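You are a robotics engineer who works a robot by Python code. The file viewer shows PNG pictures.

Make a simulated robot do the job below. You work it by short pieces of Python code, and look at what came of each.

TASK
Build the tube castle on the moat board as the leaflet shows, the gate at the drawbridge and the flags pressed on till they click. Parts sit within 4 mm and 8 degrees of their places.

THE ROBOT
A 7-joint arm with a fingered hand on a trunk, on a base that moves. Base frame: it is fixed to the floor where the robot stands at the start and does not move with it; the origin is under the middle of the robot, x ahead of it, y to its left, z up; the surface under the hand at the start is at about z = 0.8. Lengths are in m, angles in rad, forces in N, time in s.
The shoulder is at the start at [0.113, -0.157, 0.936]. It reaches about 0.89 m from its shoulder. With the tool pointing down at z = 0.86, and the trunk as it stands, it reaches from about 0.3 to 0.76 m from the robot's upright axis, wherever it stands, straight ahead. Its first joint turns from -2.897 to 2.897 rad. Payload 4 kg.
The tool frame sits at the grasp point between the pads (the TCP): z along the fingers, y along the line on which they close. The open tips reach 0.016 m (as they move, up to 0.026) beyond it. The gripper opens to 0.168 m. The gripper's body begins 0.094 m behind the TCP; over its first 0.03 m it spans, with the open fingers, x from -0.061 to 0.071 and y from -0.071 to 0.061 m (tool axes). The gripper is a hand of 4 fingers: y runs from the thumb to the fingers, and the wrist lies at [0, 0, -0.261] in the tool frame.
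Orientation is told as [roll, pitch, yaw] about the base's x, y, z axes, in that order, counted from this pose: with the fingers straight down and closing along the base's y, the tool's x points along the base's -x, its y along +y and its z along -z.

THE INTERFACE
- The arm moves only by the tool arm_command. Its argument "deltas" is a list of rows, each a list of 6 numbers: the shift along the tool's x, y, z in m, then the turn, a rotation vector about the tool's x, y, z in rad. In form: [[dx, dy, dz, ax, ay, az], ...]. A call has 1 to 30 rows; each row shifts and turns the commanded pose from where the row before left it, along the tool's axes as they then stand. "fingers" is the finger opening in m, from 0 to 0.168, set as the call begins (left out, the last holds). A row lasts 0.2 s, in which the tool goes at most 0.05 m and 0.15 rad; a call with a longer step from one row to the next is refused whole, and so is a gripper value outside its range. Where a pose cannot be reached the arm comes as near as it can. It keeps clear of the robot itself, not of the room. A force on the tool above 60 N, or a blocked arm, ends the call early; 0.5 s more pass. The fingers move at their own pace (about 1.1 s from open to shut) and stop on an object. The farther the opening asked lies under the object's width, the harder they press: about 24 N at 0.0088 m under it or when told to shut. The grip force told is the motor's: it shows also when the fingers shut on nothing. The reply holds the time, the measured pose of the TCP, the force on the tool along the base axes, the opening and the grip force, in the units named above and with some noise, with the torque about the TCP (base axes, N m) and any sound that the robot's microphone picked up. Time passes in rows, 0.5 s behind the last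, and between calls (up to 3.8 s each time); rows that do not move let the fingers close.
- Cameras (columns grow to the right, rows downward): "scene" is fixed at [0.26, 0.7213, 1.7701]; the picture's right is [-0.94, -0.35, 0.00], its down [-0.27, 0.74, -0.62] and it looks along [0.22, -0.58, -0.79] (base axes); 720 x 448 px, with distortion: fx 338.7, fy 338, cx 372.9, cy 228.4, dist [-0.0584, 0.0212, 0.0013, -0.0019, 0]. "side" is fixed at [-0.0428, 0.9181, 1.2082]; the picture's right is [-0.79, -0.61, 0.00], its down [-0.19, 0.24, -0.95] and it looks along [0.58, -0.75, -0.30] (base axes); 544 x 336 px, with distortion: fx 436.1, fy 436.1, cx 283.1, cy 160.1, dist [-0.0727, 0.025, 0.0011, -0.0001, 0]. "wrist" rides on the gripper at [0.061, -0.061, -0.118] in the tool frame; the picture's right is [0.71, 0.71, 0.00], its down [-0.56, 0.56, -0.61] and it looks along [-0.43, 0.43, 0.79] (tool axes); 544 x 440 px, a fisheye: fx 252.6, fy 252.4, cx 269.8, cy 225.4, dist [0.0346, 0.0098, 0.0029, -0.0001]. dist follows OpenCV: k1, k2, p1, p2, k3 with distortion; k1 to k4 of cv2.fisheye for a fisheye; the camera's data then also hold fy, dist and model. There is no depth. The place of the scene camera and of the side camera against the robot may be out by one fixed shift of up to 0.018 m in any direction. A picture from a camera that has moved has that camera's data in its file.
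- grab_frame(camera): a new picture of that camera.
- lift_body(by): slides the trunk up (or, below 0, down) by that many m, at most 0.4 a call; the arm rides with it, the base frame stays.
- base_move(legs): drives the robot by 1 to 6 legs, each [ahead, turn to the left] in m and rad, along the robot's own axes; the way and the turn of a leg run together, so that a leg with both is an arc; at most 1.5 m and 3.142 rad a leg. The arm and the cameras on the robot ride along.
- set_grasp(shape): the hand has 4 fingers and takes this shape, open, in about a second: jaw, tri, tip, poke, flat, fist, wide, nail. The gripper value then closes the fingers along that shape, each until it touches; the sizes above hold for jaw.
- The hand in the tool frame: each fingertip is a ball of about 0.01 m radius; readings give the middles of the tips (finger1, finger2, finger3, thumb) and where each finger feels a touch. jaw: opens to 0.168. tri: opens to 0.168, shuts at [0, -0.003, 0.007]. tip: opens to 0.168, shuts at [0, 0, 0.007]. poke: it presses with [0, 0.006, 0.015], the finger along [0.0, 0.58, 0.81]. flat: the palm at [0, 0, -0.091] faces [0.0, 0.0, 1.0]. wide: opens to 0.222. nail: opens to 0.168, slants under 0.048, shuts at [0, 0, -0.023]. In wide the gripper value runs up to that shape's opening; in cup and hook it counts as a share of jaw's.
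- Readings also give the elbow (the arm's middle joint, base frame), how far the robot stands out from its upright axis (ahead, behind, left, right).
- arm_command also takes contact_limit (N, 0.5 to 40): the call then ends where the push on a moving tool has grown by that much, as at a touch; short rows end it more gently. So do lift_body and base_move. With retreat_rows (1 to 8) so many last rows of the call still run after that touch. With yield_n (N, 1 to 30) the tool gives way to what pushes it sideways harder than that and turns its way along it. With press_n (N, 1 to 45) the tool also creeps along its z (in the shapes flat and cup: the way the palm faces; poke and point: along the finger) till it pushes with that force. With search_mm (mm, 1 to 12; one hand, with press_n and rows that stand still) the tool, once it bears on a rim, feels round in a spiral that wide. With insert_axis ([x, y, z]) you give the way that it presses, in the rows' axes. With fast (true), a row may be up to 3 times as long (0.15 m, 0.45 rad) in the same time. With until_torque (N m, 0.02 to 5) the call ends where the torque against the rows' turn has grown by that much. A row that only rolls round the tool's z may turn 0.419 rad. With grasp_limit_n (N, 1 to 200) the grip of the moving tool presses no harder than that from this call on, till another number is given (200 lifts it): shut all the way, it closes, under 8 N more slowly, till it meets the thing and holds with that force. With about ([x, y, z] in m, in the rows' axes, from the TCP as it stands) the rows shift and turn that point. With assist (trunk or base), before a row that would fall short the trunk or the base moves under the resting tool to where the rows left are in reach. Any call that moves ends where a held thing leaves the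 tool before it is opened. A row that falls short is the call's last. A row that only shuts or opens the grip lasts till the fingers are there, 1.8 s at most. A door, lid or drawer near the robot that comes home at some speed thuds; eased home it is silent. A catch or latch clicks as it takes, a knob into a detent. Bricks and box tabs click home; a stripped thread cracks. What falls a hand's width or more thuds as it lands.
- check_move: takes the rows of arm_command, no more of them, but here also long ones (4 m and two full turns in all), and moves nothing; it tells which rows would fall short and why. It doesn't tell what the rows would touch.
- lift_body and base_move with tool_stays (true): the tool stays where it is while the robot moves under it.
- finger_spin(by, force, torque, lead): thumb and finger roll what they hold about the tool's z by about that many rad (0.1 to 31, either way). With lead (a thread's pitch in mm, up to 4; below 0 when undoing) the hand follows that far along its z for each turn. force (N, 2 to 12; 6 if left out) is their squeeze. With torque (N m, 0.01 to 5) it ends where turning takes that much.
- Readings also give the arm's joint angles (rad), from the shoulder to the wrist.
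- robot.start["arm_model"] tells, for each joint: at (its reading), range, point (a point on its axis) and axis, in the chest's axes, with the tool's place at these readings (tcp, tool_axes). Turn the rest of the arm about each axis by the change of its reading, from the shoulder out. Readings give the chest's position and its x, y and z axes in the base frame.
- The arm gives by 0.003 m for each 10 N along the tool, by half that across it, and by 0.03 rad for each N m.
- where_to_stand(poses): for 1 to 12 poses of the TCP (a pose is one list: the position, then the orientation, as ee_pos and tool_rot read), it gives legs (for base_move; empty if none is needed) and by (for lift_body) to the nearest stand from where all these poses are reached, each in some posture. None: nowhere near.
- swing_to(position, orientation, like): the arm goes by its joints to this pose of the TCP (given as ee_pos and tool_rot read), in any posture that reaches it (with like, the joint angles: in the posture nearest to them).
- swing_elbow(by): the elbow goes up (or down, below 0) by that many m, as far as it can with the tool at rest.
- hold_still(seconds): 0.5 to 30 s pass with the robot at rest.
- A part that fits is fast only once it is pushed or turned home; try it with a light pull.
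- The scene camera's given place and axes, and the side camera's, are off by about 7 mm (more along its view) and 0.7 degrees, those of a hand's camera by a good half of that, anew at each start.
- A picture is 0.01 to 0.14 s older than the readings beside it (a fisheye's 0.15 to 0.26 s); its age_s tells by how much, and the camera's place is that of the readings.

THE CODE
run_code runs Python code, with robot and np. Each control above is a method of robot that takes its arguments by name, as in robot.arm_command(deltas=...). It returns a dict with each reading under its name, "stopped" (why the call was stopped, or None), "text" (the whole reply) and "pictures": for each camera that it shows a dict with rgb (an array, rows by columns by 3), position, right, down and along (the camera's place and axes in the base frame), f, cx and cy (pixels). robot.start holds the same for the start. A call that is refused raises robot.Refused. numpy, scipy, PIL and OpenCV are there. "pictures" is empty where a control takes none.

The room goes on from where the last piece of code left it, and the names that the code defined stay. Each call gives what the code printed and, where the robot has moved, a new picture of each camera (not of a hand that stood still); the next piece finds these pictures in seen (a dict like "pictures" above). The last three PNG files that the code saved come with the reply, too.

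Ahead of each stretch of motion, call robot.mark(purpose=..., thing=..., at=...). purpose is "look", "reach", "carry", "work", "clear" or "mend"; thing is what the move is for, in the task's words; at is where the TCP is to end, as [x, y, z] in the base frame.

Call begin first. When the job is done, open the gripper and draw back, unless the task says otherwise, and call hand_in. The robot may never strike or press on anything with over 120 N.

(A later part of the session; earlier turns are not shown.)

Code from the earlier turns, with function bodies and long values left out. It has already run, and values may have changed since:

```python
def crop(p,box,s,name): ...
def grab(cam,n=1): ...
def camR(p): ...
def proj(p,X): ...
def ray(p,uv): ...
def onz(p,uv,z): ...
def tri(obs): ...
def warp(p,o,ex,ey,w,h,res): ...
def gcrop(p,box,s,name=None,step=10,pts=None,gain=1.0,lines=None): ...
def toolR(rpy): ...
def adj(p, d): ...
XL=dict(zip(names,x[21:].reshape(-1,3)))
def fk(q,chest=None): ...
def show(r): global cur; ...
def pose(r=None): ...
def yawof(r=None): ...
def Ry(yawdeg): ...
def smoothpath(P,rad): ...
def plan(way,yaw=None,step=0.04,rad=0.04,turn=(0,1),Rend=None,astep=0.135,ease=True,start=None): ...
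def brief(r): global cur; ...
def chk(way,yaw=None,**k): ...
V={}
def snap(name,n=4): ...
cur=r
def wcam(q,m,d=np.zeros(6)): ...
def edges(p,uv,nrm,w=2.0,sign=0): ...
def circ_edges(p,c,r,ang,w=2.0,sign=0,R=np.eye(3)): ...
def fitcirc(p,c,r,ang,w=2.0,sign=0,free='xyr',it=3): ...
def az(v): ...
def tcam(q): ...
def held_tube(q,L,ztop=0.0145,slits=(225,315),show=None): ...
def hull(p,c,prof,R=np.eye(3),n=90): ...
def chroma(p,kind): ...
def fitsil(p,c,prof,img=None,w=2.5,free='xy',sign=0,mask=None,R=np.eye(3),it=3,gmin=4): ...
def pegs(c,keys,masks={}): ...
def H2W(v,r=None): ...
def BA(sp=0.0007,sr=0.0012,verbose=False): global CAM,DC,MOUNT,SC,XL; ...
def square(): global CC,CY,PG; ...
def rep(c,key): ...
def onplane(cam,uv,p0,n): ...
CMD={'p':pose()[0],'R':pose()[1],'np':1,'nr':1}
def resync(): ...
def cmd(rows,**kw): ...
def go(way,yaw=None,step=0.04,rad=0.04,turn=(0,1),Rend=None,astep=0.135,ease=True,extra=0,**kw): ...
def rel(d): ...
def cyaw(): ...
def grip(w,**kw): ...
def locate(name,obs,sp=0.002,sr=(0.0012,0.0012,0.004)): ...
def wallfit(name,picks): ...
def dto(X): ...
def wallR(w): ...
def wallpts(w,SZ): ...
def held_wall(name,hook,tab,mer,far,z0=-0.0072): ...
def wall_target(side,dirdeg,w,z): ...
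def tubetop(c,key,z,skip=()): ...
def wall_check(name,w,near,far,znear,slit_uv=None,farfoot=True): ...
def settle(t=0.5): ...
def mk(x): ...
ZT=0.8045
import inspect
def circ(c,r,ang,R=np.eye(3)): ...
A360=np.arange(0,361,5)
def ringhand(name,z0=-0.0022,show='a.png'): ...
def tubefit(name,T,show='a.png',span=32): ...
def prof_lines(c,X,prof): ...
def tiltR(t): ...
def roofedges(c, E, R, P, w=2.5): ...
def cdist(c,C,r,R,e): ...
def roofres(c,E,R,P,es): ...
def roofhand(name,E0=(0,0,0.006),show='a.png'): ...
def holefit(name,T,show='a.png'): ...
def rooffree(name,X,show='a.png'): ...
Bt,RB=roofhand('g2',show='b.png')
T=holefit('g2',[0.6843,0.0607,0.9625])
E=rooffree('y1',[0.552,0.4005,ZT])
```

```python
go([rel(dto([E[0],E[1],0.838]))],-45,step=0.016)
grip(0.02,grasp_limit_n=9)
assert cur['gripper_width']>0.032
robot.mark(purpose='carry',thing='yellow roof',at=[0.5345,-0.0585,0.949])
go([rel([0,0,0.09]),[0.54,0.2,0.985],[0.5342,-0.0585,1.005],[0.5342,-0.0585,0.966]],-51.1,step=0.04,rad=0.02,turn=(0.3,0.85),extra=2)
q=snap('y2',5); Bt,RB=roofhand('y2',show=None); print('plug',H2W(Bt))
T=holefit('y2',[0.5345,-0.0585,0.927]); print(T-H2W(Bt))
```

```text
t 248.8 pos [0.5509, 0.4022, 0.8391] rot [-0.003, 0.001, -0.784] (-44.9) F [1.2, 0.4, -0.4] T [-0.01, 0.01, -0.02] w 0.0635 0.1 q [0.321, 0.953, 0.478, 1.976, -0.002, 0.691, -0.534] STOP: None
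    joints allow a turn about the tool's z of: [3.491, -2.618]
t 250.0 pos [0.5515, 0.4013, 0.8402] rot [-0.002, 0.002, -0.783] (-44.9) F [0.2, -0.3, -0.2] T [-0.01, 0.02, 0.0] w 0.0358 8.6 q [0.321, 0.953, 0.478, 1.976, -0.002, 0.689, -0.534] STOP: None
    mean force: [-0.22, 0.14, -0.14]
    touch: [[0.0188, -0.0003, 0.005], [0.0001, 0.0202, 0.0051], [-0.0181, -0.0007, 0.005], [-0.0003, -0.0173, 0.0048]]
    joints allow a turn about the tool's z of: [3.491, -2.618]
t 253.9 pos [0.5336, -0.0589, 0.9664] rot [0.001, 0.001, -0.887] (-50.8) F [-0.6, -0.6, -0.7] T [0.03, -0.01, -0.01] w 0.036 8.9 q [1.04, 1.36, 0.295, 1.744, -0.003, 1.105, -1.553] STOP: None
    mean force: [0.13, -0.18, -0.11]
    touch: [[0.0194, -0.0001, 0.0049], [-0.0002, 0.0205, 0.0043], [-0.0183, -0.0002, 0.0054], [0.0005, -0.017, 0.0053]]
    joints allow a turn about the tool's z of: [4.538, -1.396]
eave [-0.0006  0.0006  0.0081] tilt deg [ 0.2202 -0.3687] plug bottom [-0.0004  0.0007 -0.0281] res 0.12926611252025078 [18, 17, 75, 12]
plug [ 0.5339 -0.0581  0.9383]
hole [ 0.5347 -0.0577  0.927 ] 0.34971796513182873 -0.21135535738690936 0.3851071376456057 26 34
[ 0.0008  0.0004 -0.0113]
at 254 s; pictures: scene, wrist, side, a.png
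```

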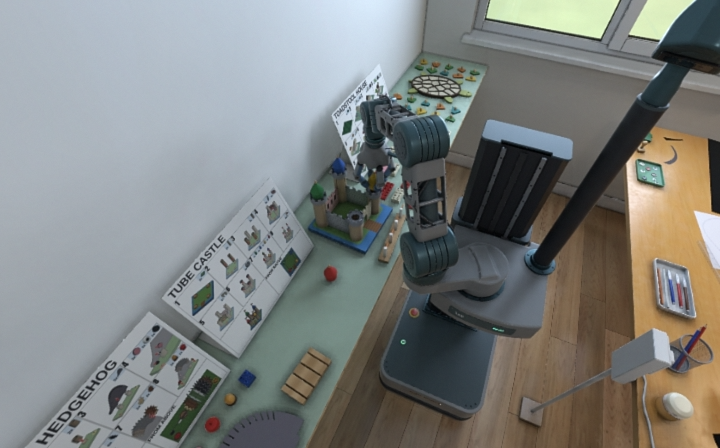

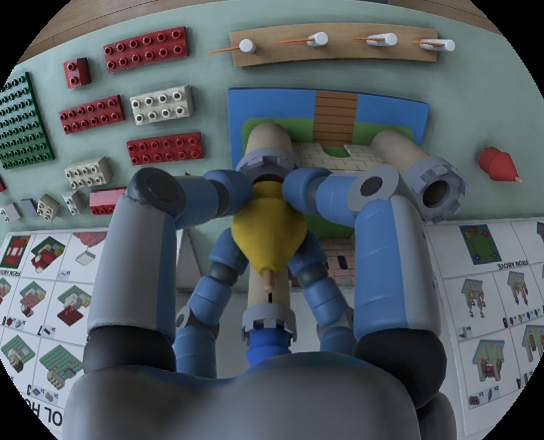

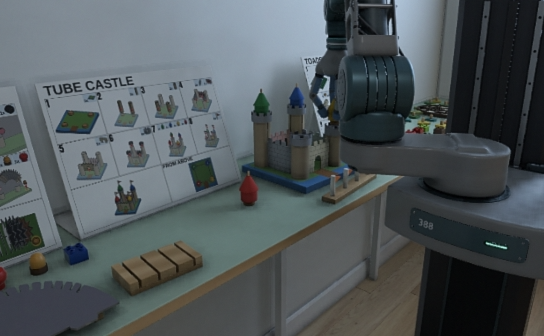

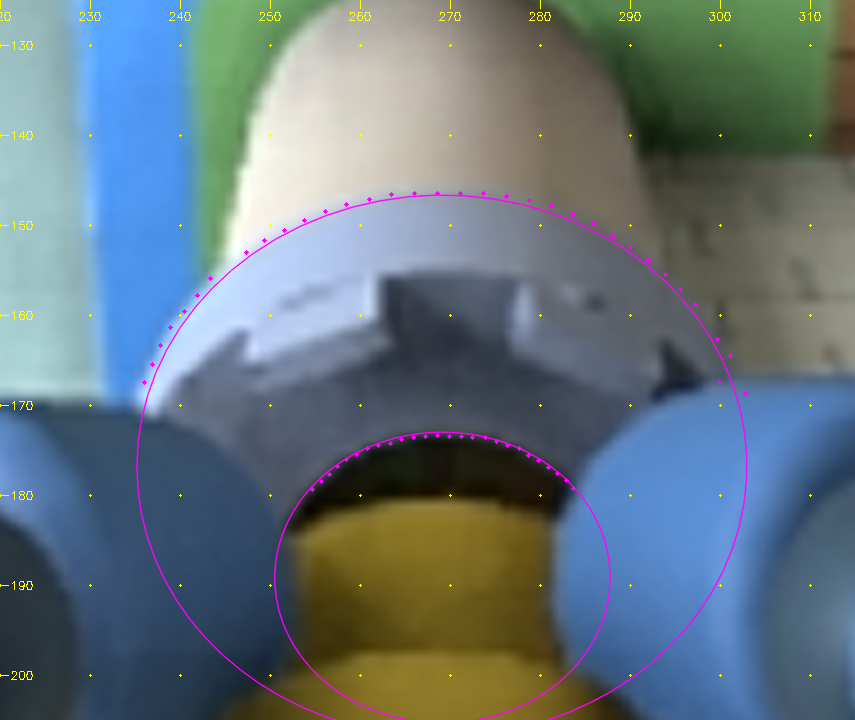

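```python
go([rel([0.0001,0.0004,-0.003]),rel([0.0001,0.0004,-0.022])],Rend=CMD['R'],step=0.0045,rad=0.001,contact_limit=3)
print('plug',H2W(Bt))
```

```text
t 255.7 pos [0.5346, -0.0596, 0.9493] rot [0.0, 0.0, -0.889] (-50.9) F [-0.3, 0.0, 1.2] T [0.0, 0.03, 0.0] w 0.0359 8.8 q [1.031, 1.367, 0.321, 1.768, -0.003, 1.052, -1.553] STOP: stopped in row 6: the force on the tool changed by as much as was asked; the commanded pose now lies on the row's line, as far along as the tool got
    touch: [[0.0188, -0.0001, 0.0046], [0.0, 0.0205, 0.0054], [-0.0189, 0.0004, 0.0074], [0.0004, -0.0169, 0.0047]]
    joints allow a turn about the tool's z of: [4.538, -1.396]
    stopped in row 6: the force on the tool changed by as much as was asked; the commanded pose now lies on the row's line, as far along as the tool got
plug [ 0.5349 -0.0588  0.9212]
at 256 s; pictures: scene, wrist, side
```

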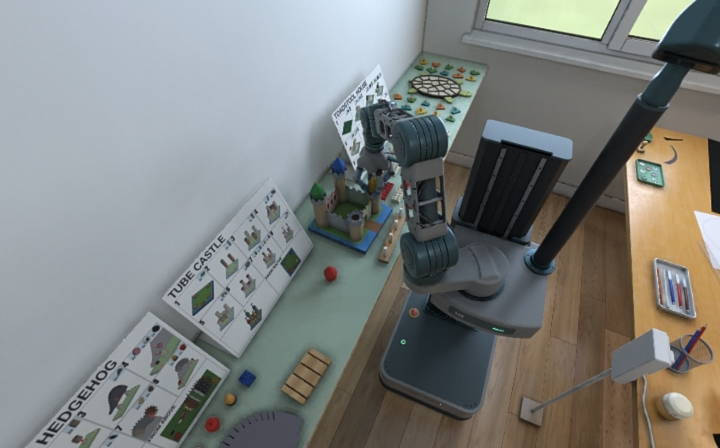

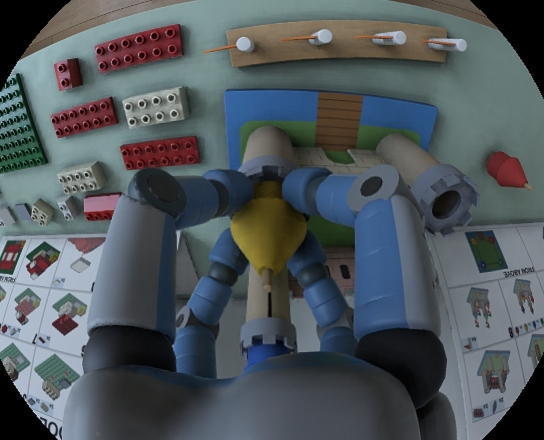

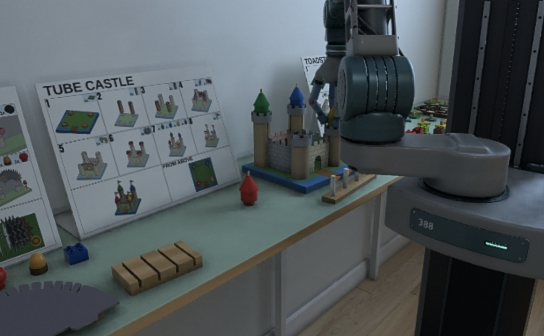

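```python
robot.mark(purpose='clear',thing='yellow roof',at=[0.5346,-0.059,1.025])
cmd([[0,0,-0.001,0,0,0],[0]*6],fingers=0.064)
robot.mark(purpose='reach',thing='red roof',at=[0.5664,0.2467,0.838])
go([rel([0,0,0.082]),[0.545,0.15,0.995],[0.5664,0.2467,0.955],[0.5664,0.2467,0.885]],-45,step=0.042,rad=0.022,turn=(0.3,0.8),extra=2)
snap('d1',5); E=rooffree('d1',[0.5664,0.2467,ZT])
gcrop(grab('side',4),(240,60,360,190),8,'c.png',gain=1.6)
```

```text
t 256.6 pos [0.5354, -0.0585, 0.9496] rot [0.0, 0.0, -0.889] (-50.9) F [0.1, -0.3, -0.2] T [-0.01, -0.01, -0.03] w 0.0627 0.0 q [1.033, 1.365, 0.319, 1.766, -0.003, 1.056, -1.553] STOP: None
    joints allow a turn about the tool's z of: [4.538, -1.396]
t 259.6 pos [0.5639, 0.2477, 0.8857] rot [0.001, -0.002, -0.786] (-45.0) F [-0.1, 0.8, -0.9] T [0.03, 0.02, 0.01] w 0.0629 0.0 q [0.51, 1.159, 0.297, 2.059, 0.002, 0.782, -0.93] STOP: None
    mean force: [0.51, 0.04, -0.7]
    joints allow a turn about the tool's z of: [3.84, -2.094]
roof [0.5664 0.2475 0.8407] 0.1896453568170955 [19, 14, 51, 15]
at 260 s; pictures: scene, wrist, side, a.png, c.png
```

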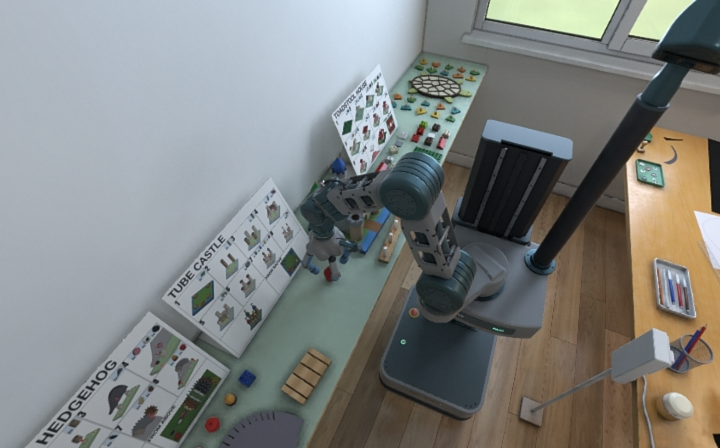

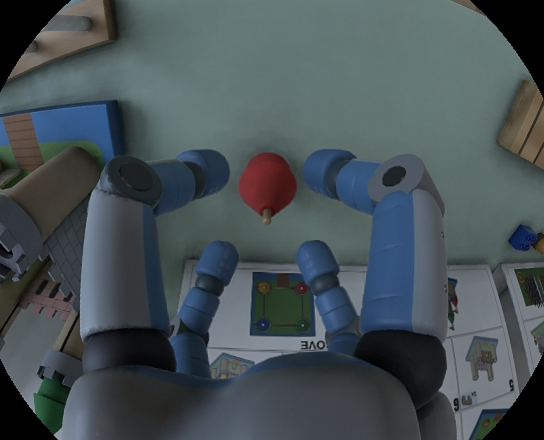

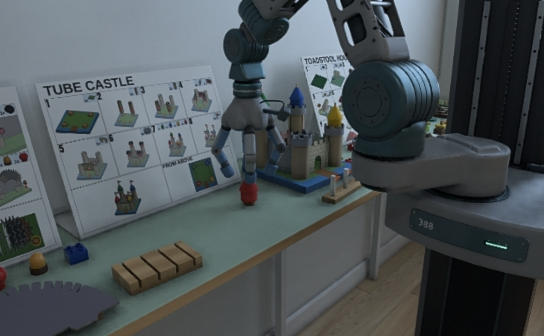

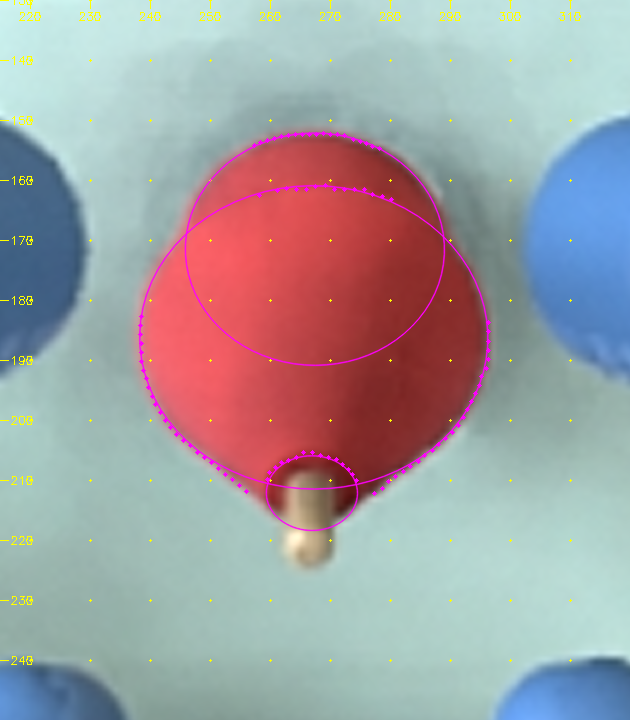

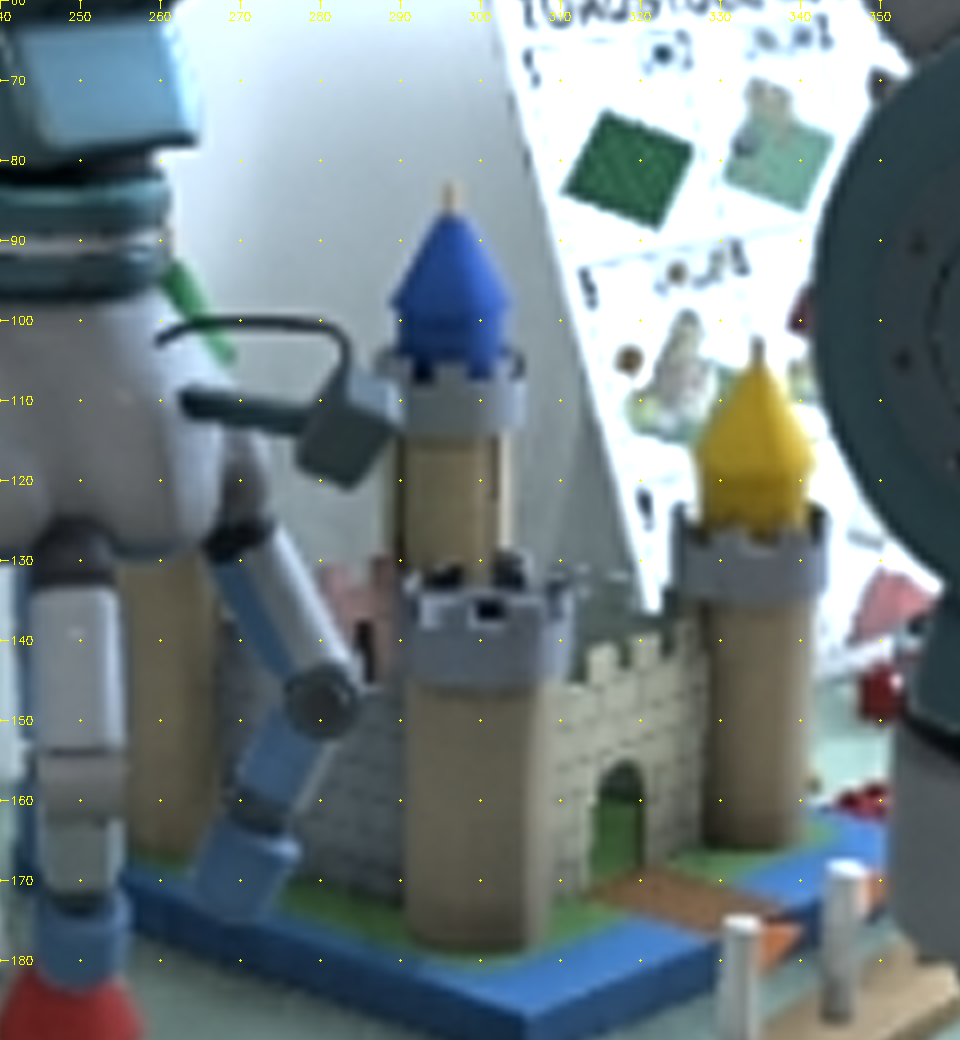

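```python
go([rel(dto([E[0]-0.0007,E[1],0.838]))],-45,step=0.016)
grip(0.02,grasp_limit_n=9)
assert cur['gripper_width']>0.032
robot.mark(purpose='carry',thing='red roof',at=[0.549,0.076,0.949])
go([rel([0,0,0.07]),[0.555,0.15,0.99],[0.5488,0.0762,1.003],[0.5488,0.0762,0.966]],-51.1,step=0.036,rad=0.018,turn=(0.3,0.85),extra=2)
q=snap('d2',5); Bt,RB=roofhand('d2',show=None); print('plug',H2W(Bt))
T=holefit('d2',[0.549,0.076,0.927]); print(T-H2W(Bt))
```

```text
t 260.9 pos [0.5682, 0.2468, 0.8374] rot [0.001, -0.002, -0.786] (-45.0) F [-0.4, -0.7, -0.2] T [-0.03, 0.0, -0.01] w 0.0629 0.1 q [0.52, 1.15, 0.428, 2.075, 0.002, 0.637, -0.93] STOP: None
    joints allow a turn about the tool's z of: [3.84, -2.094]
t 262.0 pos [0.5683, 0.2467, 0.8375] rot [0.001, -0.002, -0.786] (-45.0) F [0.4, -0.6, -0.9] T [0.03, 0.04, 0.01] w 0.0297 8.8 q [0.52, 1.15, 0.426, 2.075, 0.002, 0.637, -0.93] STOP: None
    mean force: [-0.05, 0.29, -0.13]
    touch: [[0.0194, -0.0002, 0.0045], [0.0001, 0.0205, 0.0051], [-0.0185, -0.0003, 0.004], [0.0002, -0.0187, 0.0052]]
    joints allow a turn about the tool's z of: [3.84, -2.094]
Traceback (most recent call last):
  File "code127", line 3, in <module>
    assert cur['gripper_width']>0.032
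           ^^^^^^^^^^^^^^^^^^^^^^^^^^
AssertionError
at 262 s; pictures: scene, wrist, side
```

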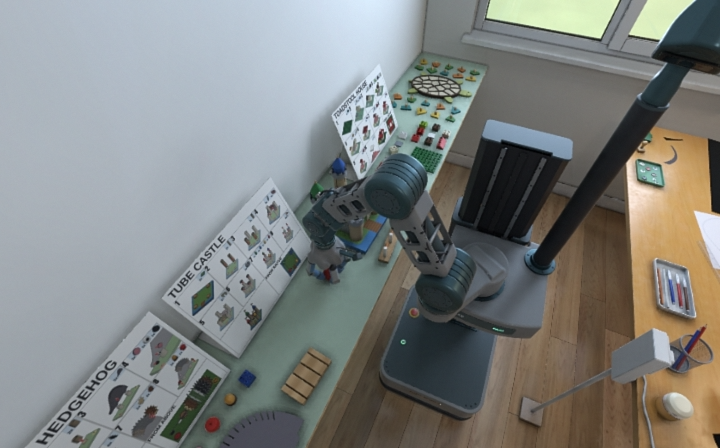

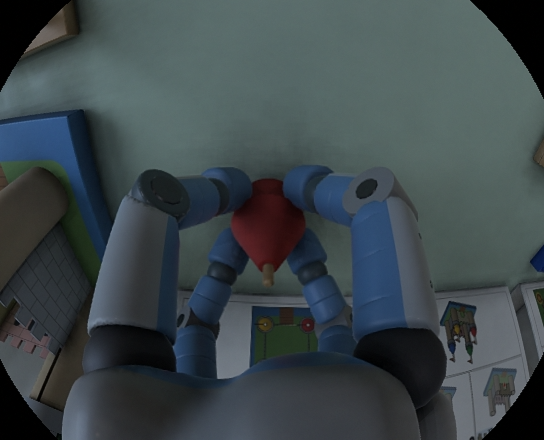

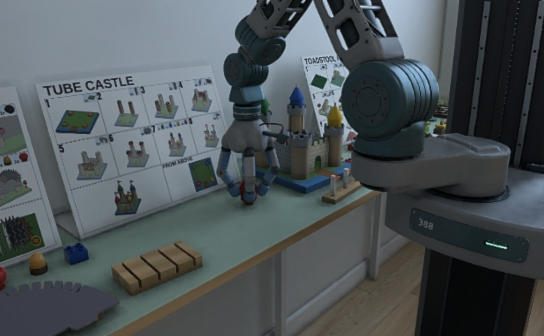

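```python
print(cur['fingertips'])
snap('d1g',5); Bt,RB=roofhand('d1g',E0=(0,0,0.004))
```

```text
[[0.0257, 0.0, 0.0064], [0.0003, 0.026, 0.0067], [-0.0247, 0.0008, 0.0069], [0.0004, -0.0246, 0.008]]
eave [-0.0004  0.0002  0.0047] tilt deg [ 0.6175 -0.7158] plug bottom [ 0.0001  0.0006 -0.0314] res 0.1873121458037872 [19, 13, 71, 12]
at 262 s; pictures: a.png
```

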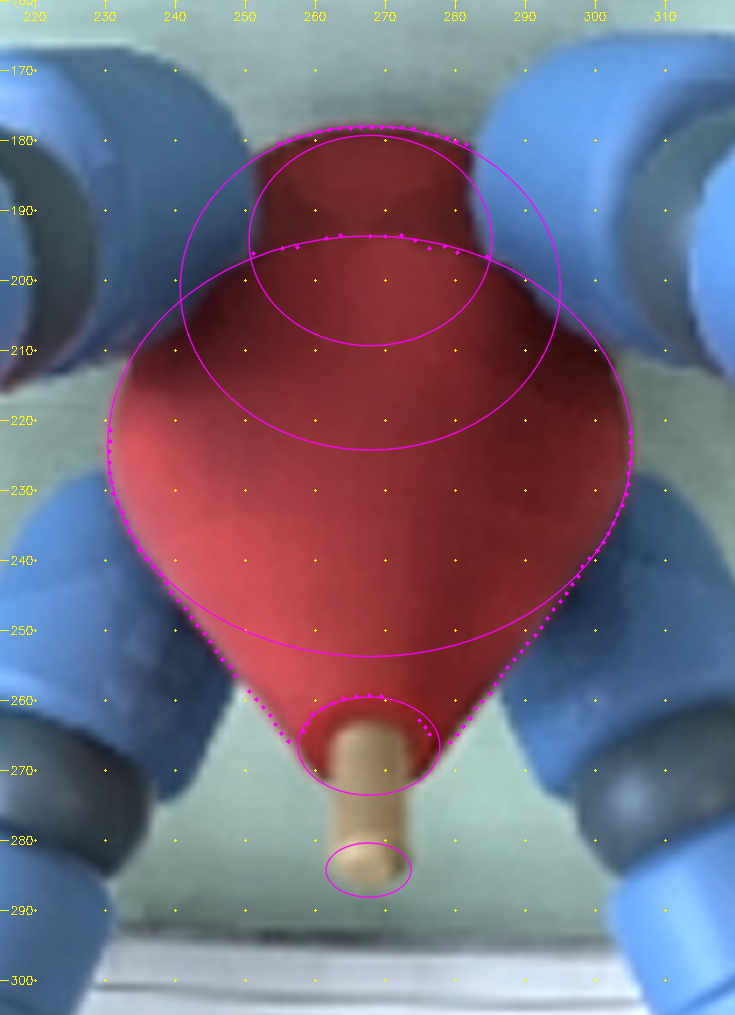

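```python
robot.mark(purpose='carry',thing='red roof',at=[0.549,0.076,0.95])
go([rel([0,0,0.07]),[0.555,0.15,0.992],[0.5488,0.0762,1.005],[0.5488,0.0762,0.968]],-51.1,step=0.036,rad=0.018,turn=(0.3,0.85),extra=2)
q=snap('d2',5); Bt,RB=roofhand('d2',E0=(0,0,0.0047),show=None); print('plug',H2W(Bt))
T=holefit('d2',[0.549,0.076,0.927]); print(T-H2W(Bt))
```

```text
t 264.6 pos [0.5491, 0.0763, 0.9673] rot [0.005, 0.0, -0.892] (-51.1) F [-0.4, 0.1, 0.3] T [0.01, 0.02, 0.04] w 0.0309 9.1 q [0.82, 1.295, 0.133, 1.953, -0.009, 1.054, -1.262] STOP: None
    mean force: [0.22, -0.17, -0.2]
    touch: [[0.0191, 0.0, 0.0045], [0.0004, 0.02, 0.0048], [-0.0187, 0.0, 0.0039], [-0.0002, -0.0179, 0.0045]]
    joints allow a turn about the tool's z of: [4.189, -1.745]
eave [-0.0002  0.0001  0.0062] tilt deg [ 0.7088 -0.7688] plug bottom [ 0.0002  0.0006 -0.03  ] res 0.1059861688704018 [19, 9, 73, 14]
plug [0.5498 0.0766 0.9373]
hole [0.5485 0.0765 0.927 ] 0.21997388545835775 -0.19292215200459628 0.3488417325199728 26 31
[-0.0014 -0.0001 -0.0103]
at 265 s; pictures: scene, wrist, side, a.png
```

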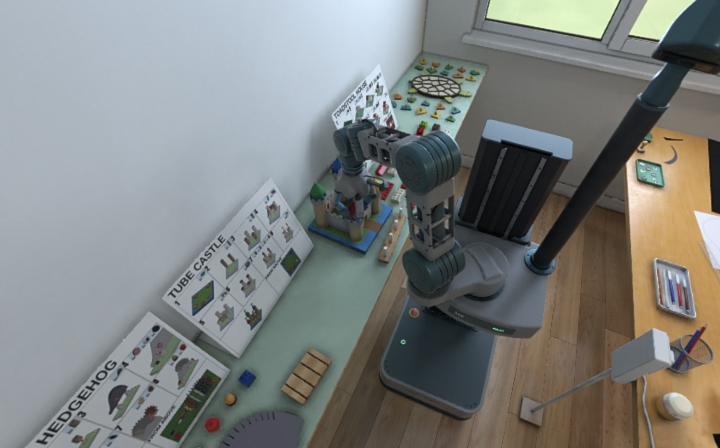

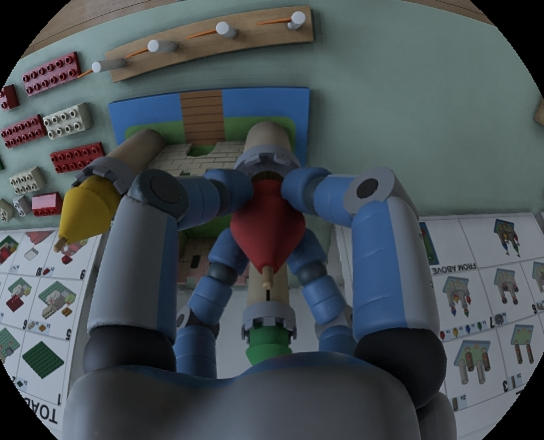

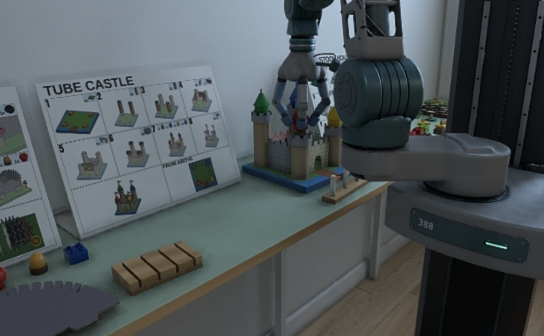

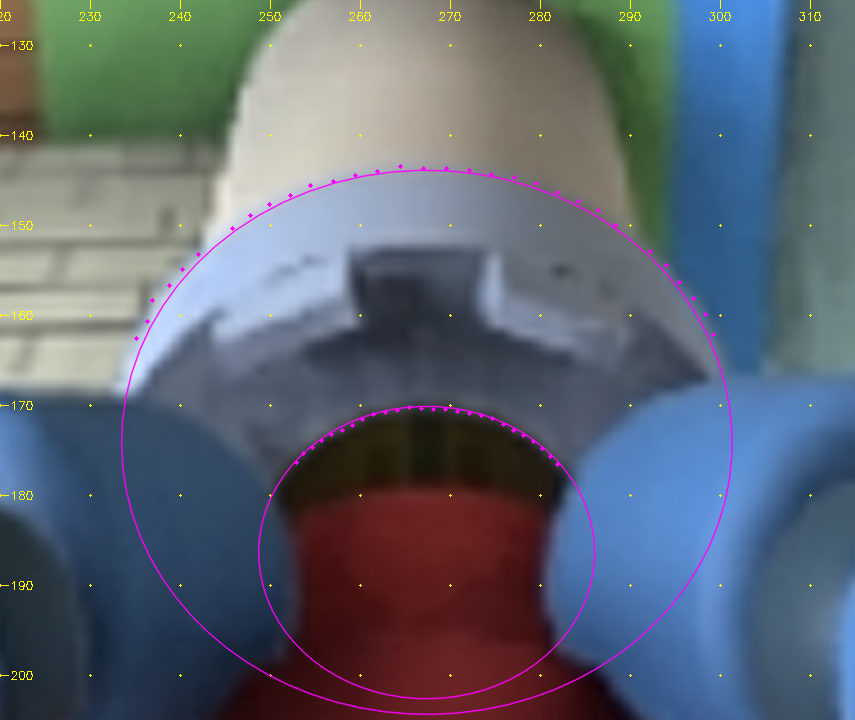

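```python
go([rel([-0.0013,0.0002,-0.003]),rel([-0.0013,0.0002,-0.0215])],Rend=CMD['R'],step=0.0045,rad=0.001,contact_limit=3)
print('plug',H2W(Bt))
```

```text
t 266.4 pos [0.5482, 0.0759, 0.9491] rot [0.005, 0.001, -0.894] (-51.2) F [1.0, -0.2, 1.5] T [0.0, 0.01, -0.02] w 0.031 8.8 q [0.817, 1.302, 0.161, 1.984, -0.007, 0.995, -1.265] STOP: stopped in row 6: the force on the tool changed by as much as was asked; the commanded pose now lies on the row's line, as far along as the tool got
    touch: [[0.019, -0.0003, 0.0046], [-0.0011, 0.0189, 0.0057], [-0.019, 0.0002, 0.0039], [0.0008, -0.0197, 0.0057]]
    joints allow a turn about the tool's z of: [4.189, -1.745]
    stopped in row 6: the force on the tool changed by as much as was asked; the commanded pose now lies on the row's line, as far along as the tool got
plug [0.5489 0.0762 0.9191]
at 266 s; pictures: scene, wrist, side
```

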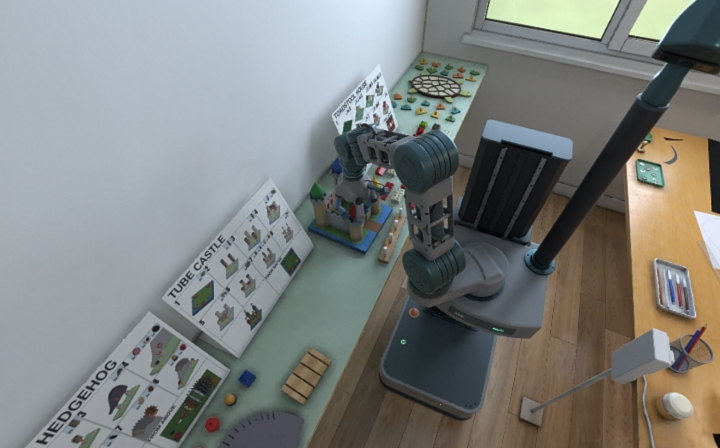

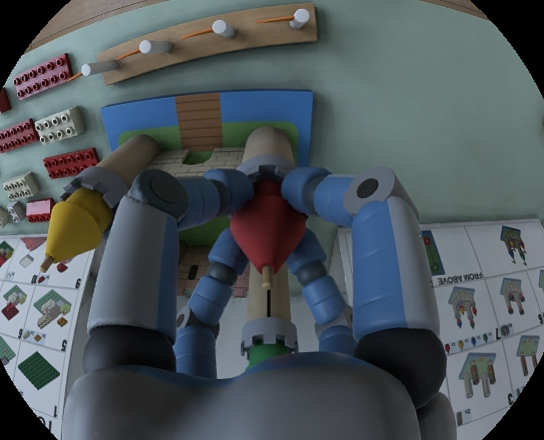

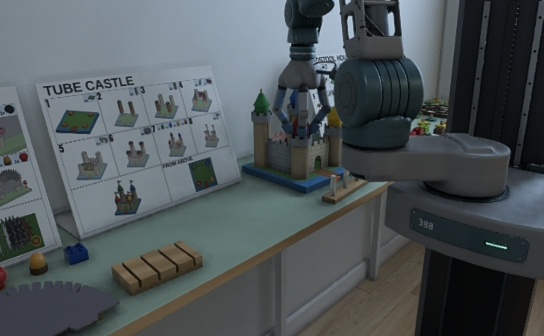

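```python
gcrop(V['b1'],(0,0,230,125),5,'a.png',gain=2.0)
gcrop(V['b2'],(0,0,215,100),5,'b.png',gain=2.0)
s=grab('side',10); gcrop(s,(315,160,375,210),18,'c.png',gain=1.5,step=5)
print([k for k in V])
```

```text
['v0', 'v1', 'v2', 's', 'v3', 'v4', 'v5', 'v6', 'v7', 'v8', 'v9', 'v10', 'v11', 'v12', 'v13', 'v14', 'v15', 'v16', 'v17', 'v18', 'v19', 'v20', 'v21', 'w0', 'w1', 'w2', 'w3', 'w4', 'w5', 'w6', 'w7', 'w8', 'w9', 'w10', 'w11', 'w12', 'w13', 'w14', 'w15', 'w16', 'w17', 'w18', 'w19', 'w20', 'w21', 'w22', 'w23', 'r0', 'r0b', 'r1g', 'r1h', 'r1s', 'r1h2', 'r2a', 'r2h', 'r3a', 'r3h', 'r4a', 'r4b', 'r4c', 'r4h', 'b1', 'b2', 'b3', 'b4', 'g1', 'g2', 'y1', 'y2', 'd1', 'd1g', 'd2']
at 266 s; pictures: a.png, b.png, c.png
```

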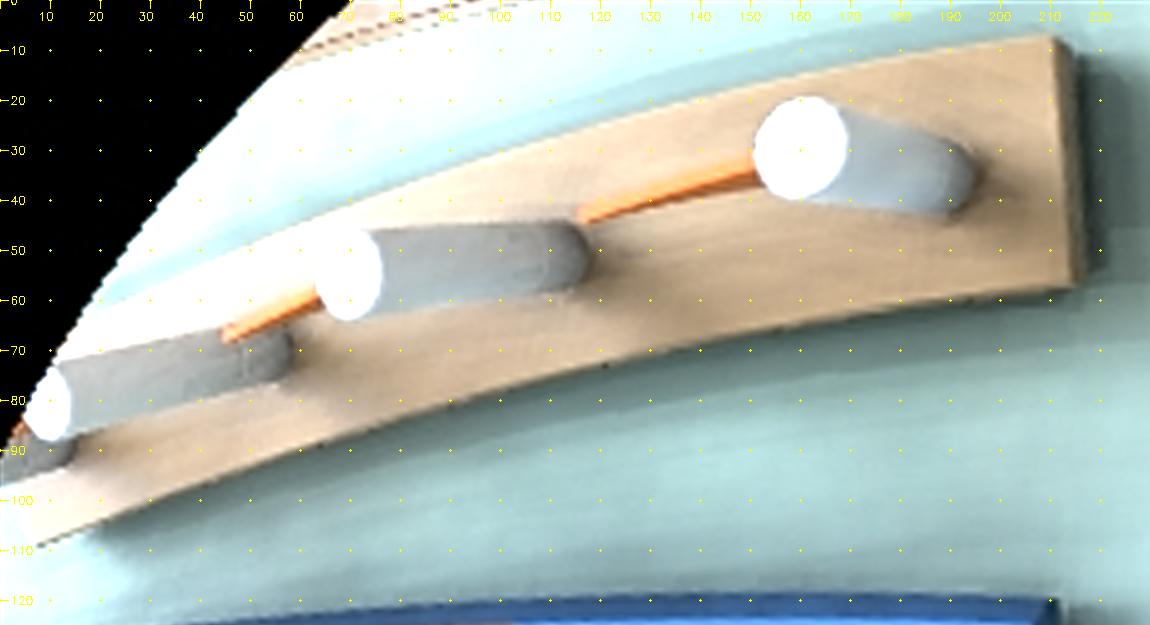

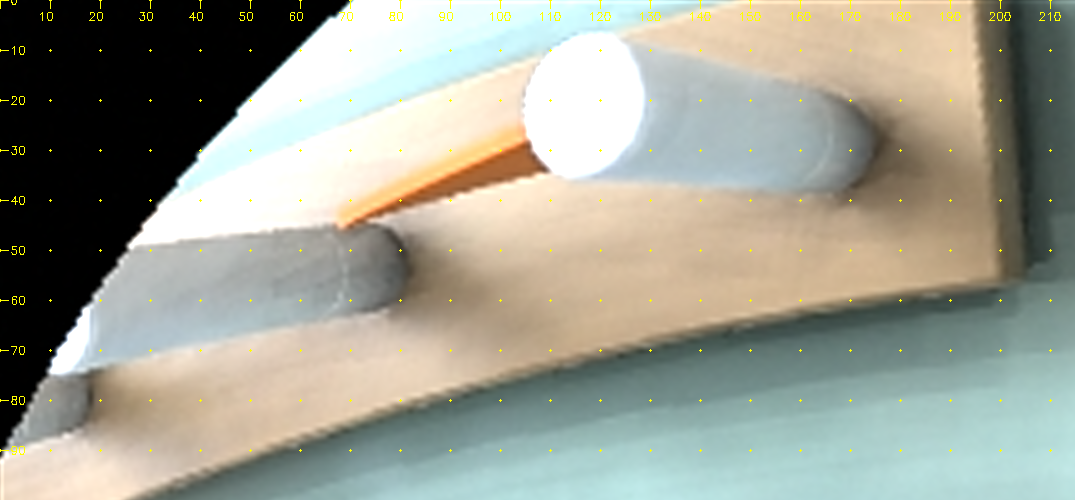

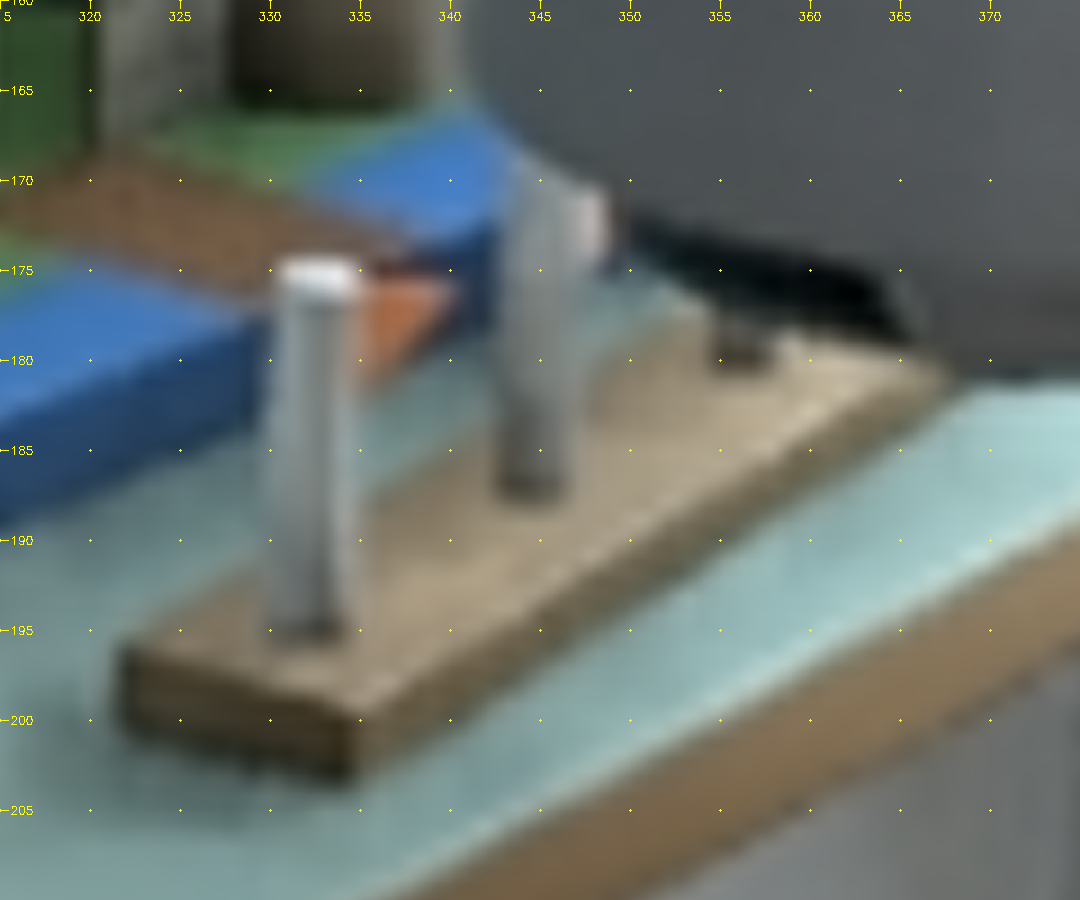

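```python
I3=np.eye(3)
for n in ('b2','b1','d2','y2','r4h'):
    c=wcam(V[n],MOUNT)
    for k in ('f4','f3','f2','f1'):
        uv=proj(c,XL[k][None])[0]
        if not(60<uv[0]<480): continue
        try:
            h=fitcirc(c,XL[k],0.0057,range(0,360,10),w=2.5,sign=-1,free='xyr'); print(n,k,h[:3])
        except Exception as e: print(n,k,e)
c1,c2=wcam(V['b1'],MOUNT),wcam(V['b2'],MOUNT)
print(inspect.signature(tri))
def axisz(c,uv,P):
    r=ray(c,np.array([uv],float))[0]; d=(np.array(P)-c['position'])[:2]; t=(d@r[:2])/(r[:2]@r[:2]); return c['position']+t*r
F=np.array([0.4317,0.1128])
print('foot b2',axisz(c2,(175.5,27),F+[0,0.0057]),'seam',axisz(c2,(167,27),F+[0,0.0057]))
print('foot b1',axisz(c1,(195.5,36),F+[0,0.0057]))
c=DC
print('side top',axisz(c,(332.6,175.3),F),'foot',axisz(c,(331.9,195.0),F),'penn low',axisz(c,(334.8,182),F+[0,-0.007]),'penn tip',axisz(c,(340.5,176.3),F+[0,-0.031]))
c=wcam(V['r4c'],MOUNT); print('tip f1',onz(c,(241.5,48.7),0.853),onz(c,(278.2,43.7),0.8638),'f2',onz(c,(306,41.7),0.853),onz(c,(344.8,40),0.8638))
for k in('f4','f3','f2','f1'):
    X=XL[k]; print(k); chk([[0.548,0.076,1.03],[X[0],X[1],0.95],[X[0],X[1],0.836]],-46.3)
```

```text
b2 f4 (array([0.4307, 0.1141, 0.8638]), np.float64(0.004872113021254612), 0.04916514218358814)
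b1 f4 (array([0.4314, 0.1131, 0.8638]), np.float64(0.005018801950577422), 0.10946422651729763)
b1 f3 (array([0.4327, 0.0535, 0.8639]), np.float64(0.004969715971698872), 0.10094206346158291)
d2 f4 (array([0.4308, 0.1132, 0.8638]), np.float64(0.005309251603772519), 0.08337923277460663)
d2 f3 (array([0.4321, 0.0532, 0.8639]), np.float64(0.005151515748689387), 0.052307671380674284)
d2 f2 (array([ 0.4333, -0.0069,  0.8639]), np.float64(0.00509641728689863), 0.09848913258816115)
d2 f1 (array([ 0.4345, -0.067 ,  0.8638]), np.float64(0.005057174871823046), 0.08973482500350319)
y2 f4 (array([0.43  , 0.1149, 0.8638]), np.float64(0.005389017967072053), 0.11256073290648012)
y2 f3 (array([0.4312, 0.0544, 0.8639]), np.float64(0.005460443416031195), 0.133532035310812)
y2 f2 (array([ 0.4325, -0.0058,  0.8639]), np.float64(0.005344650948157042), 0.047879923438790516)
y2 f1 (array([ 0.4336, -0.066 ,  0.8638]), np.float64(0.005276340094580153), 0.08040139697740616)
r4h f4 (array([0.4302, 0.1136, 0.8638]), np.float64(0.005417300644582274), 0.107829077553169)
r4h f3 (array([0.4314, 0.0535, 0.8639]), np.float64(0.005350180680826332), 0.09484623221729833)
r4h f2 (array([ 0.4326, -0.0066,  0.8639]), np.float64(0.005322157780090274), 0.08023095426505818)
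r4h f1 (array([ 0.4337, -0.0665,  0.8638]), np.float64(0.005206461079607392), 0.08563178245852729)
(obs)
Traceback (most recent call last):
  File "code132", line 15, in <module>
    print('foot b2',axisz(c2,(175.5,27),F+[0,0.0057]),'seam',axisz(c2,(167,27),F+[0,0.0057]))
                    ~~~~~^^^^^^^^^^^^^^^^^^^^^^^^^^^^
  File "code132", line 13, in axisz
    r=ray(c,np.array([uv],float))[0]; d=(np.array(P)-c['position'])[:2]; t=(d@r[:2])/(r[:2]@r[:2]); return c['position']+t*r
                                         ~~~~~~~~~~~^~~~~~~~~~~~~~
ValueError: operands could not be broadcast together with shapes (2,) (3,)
at 266 s; pictures: none, as the robot has not moved
```

```python
def axisz(c,uv,P):
    r=ray(c,np.array([uv],float))[0]; d=np.array(P)[:2]-c['position'][:2]; t=(d@r[:2])/(r[:2]@r[:2]); return c['position']+t*r
F=np.array([0.4309,0.1135])
print('foot b2',axisz(c2,(175.5,27),F+[0,0.0052]),'seam',axisz(c2,(167,27),F+[0,0.0052]),'top',axisz(c2,(117,21),F))
print('foot b1',axisz(c1,(195.5,36),F+[0,0.0052]),'top',axisz(c1,(160.3,29.5),F))
c=DC
print('side top',axisz(c,(332.6,175.3),F),'foot',axisz(c,(331.9,195.0),F),'penn low',axisz(c,(334.8,182),F+[0,-0.007]),'penn tip',axisz(c,(340.5,176.3),F+[0,-0.031]))
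c=wcam(V['r4c'],MOUNT); print('tip f1',onz(c,(241.5,48.7),0.853),onz(c,(278.2,43.7),0.8638),'f2',onz(c,(306,41.7),0.853),onz(c,(344.8,40),0.8638))
for k in('f4','f3','f2','f1'):
    X=XL[k]; print(k); chk([[0.548,0.076,1.03],[X[0],X[1],0.95],[X[0],X[1],0.836]],-46.3)
gcrop(V['d1g'],(215,285,330,380),8,'a.png',gain=2.5)
```

```text
foot b2 [0.4304 0.1189 0.8123] seam [0.4313 0.1186 0.8241] top [0.4306 0.1136 0.8627]
foot b1 [0.4328 0.118  0.8124] top [0.4315 0.1133 0.864 ]
side top [0.4313 0.1138 0.8647] foot [0.4313 0.1137 0.8169] penn low [0.4296 0.1058 0.8466] penn tip [0.4293 0.0816 0.8535]
tip f1 [ 0.4345 -0.0989  0.853 ] [ 0.434  -0.0652  0.8638] f2 [ 0.4333 -0.039   0.853 ] [ 0.4327 -0.0052  0.8638]
f4
every row is in reach
fingertips at the last pose, as now bent (base frame): [[0.414, 0.13, 0.83], [0.45, 0.13, 0.83], [0.448, 0.094, 0.831], [0.414, 0.096, 0.83]]
f3
every row is in reach
fingertips at the last pose, as now bent (base frame): [[0.415, 0.07, 0.831], [0.451, 0.07, 0.831], [0.45, 0.034, 0.832], [0.415, 0.035, 0.831]]
f2
every row is in reach
fingertips at the last pose, as now bent (base frame): [[0.417, 0.01, 0.831], [0.453, 0.01, 0.831], [0.451, -0.026, 0.832], [0.417, -0.025, 0.831]]
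f1
every row is in reach
fingertips at the last pose, as now bent (base frame): [[0.418, -0.049, 0.831], [0.454, -0.049, 0.831], [0.453, -0.085, 0.832], [0.418, -0.084, 0.831]]
at 266 s; pictures: scene, wrist, side, a.png
```

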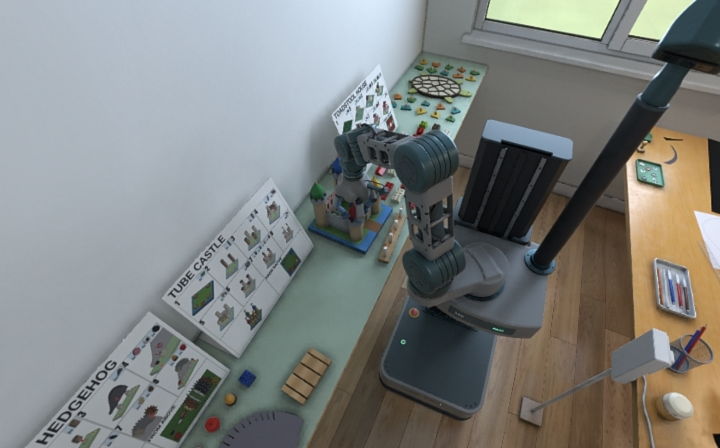

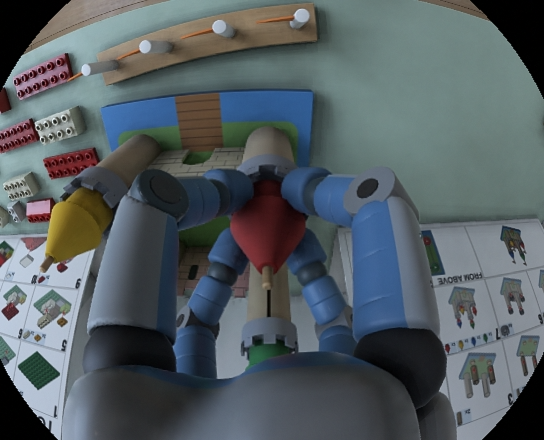

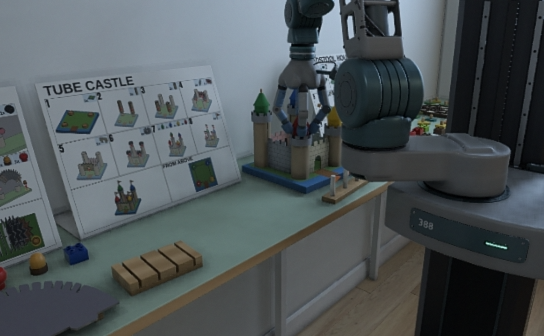

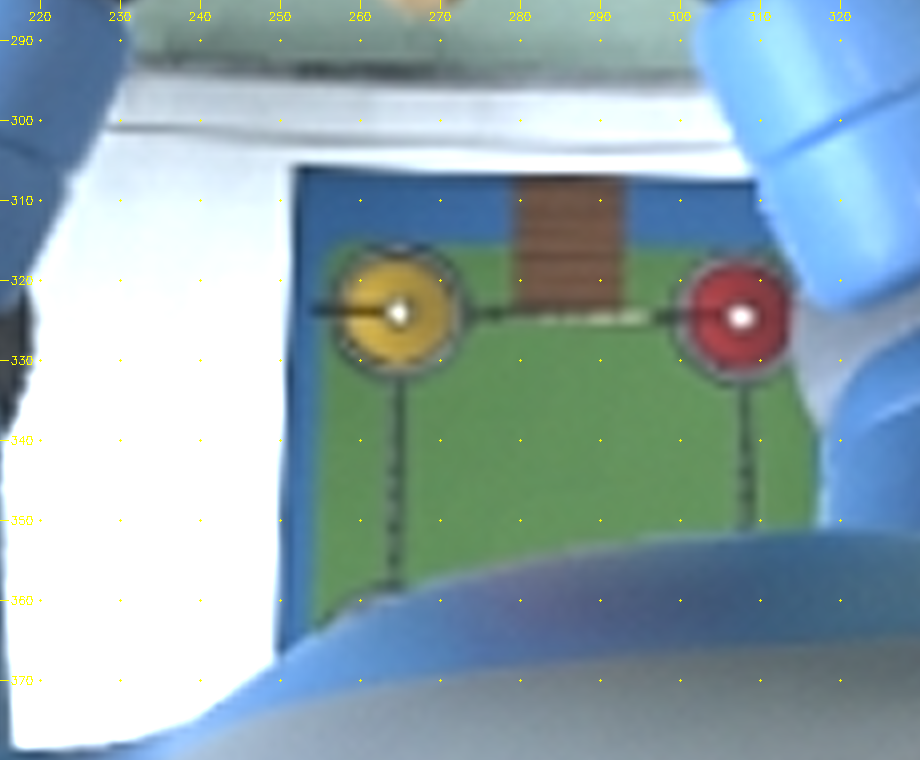

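```python
robot.mark(purpose='clear',thing='red roof',at=[0.5482,0.076,1.025])
cmd([[0,0,-0.001,0,0,0],[0]*6],fingers=0.06)
robot.mark(purpose='reach',thing='flag',at=[0.431,0.1135,0.8375])
go([rel([0,0,0.082]),[0.445,0.11,1.01],[0.431,0.1135,0.96],[0.431,0.1135,0.885]],-46.3,step=0.036,rad=0.02,turn=(0.3,0.8),extra=2)
q=snap('f4a',5); c=wcam(q,MOUNT)
h=fitcirc(c,[0.431,0.1135,0.8635],0.0051,range(0,360,10),w=4,sign=-1,free='xyr'); print(h[:3])
P=h[0]
gcrop(q,(200,120,320,240),8,'a.png',gain=1.6,pts=h[3],lines=[proj(c,circ([P[0],P[1],z],0.0051,A360)) for z in(0.8135,0.8635)])
gcrop(grab('scene',4),(300,140,420,280),7,'c.png',gain=1.2)
```

```text
t 267.8 pos [0.5482, 0.0774, 0.9523] rot [0.006, 0.001, -0.894] (-51.2) F [0.0, -0.5, 0.6] T [-0.05, 0.03, 0.02] w 0.0601 0.0 q [0.815, 1.304, 0.157, 1.984, -0.007, 0.997, -1.264] STOP: None
    joints allow a turn about the tool's z of: [4.189, -1.745]
t 270.2 pos [0.4295, 0.1133, 0.8862] rot [-0.003, 0.001, -0.809] (-46.4) F [0.9, 0.0, -0.2] T [-0.01, 0.0, -0.01] w 0.0604 0.2 q [0.735, 1.538, -0.03, 2.494, 0.005, 0.679, -1.511] STOP: None
    mean force: [0.6, -0.31, -0.84]
    joints allow a turn about the tool's z of: [4.363, -1.571]
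(array([0.4317, 0.1137, 0.8635]), np.float64(0.005346445577094586), 0.1482040201573379)
at 270 s; pictures: scene, wrist, side, a.png, c.png
```

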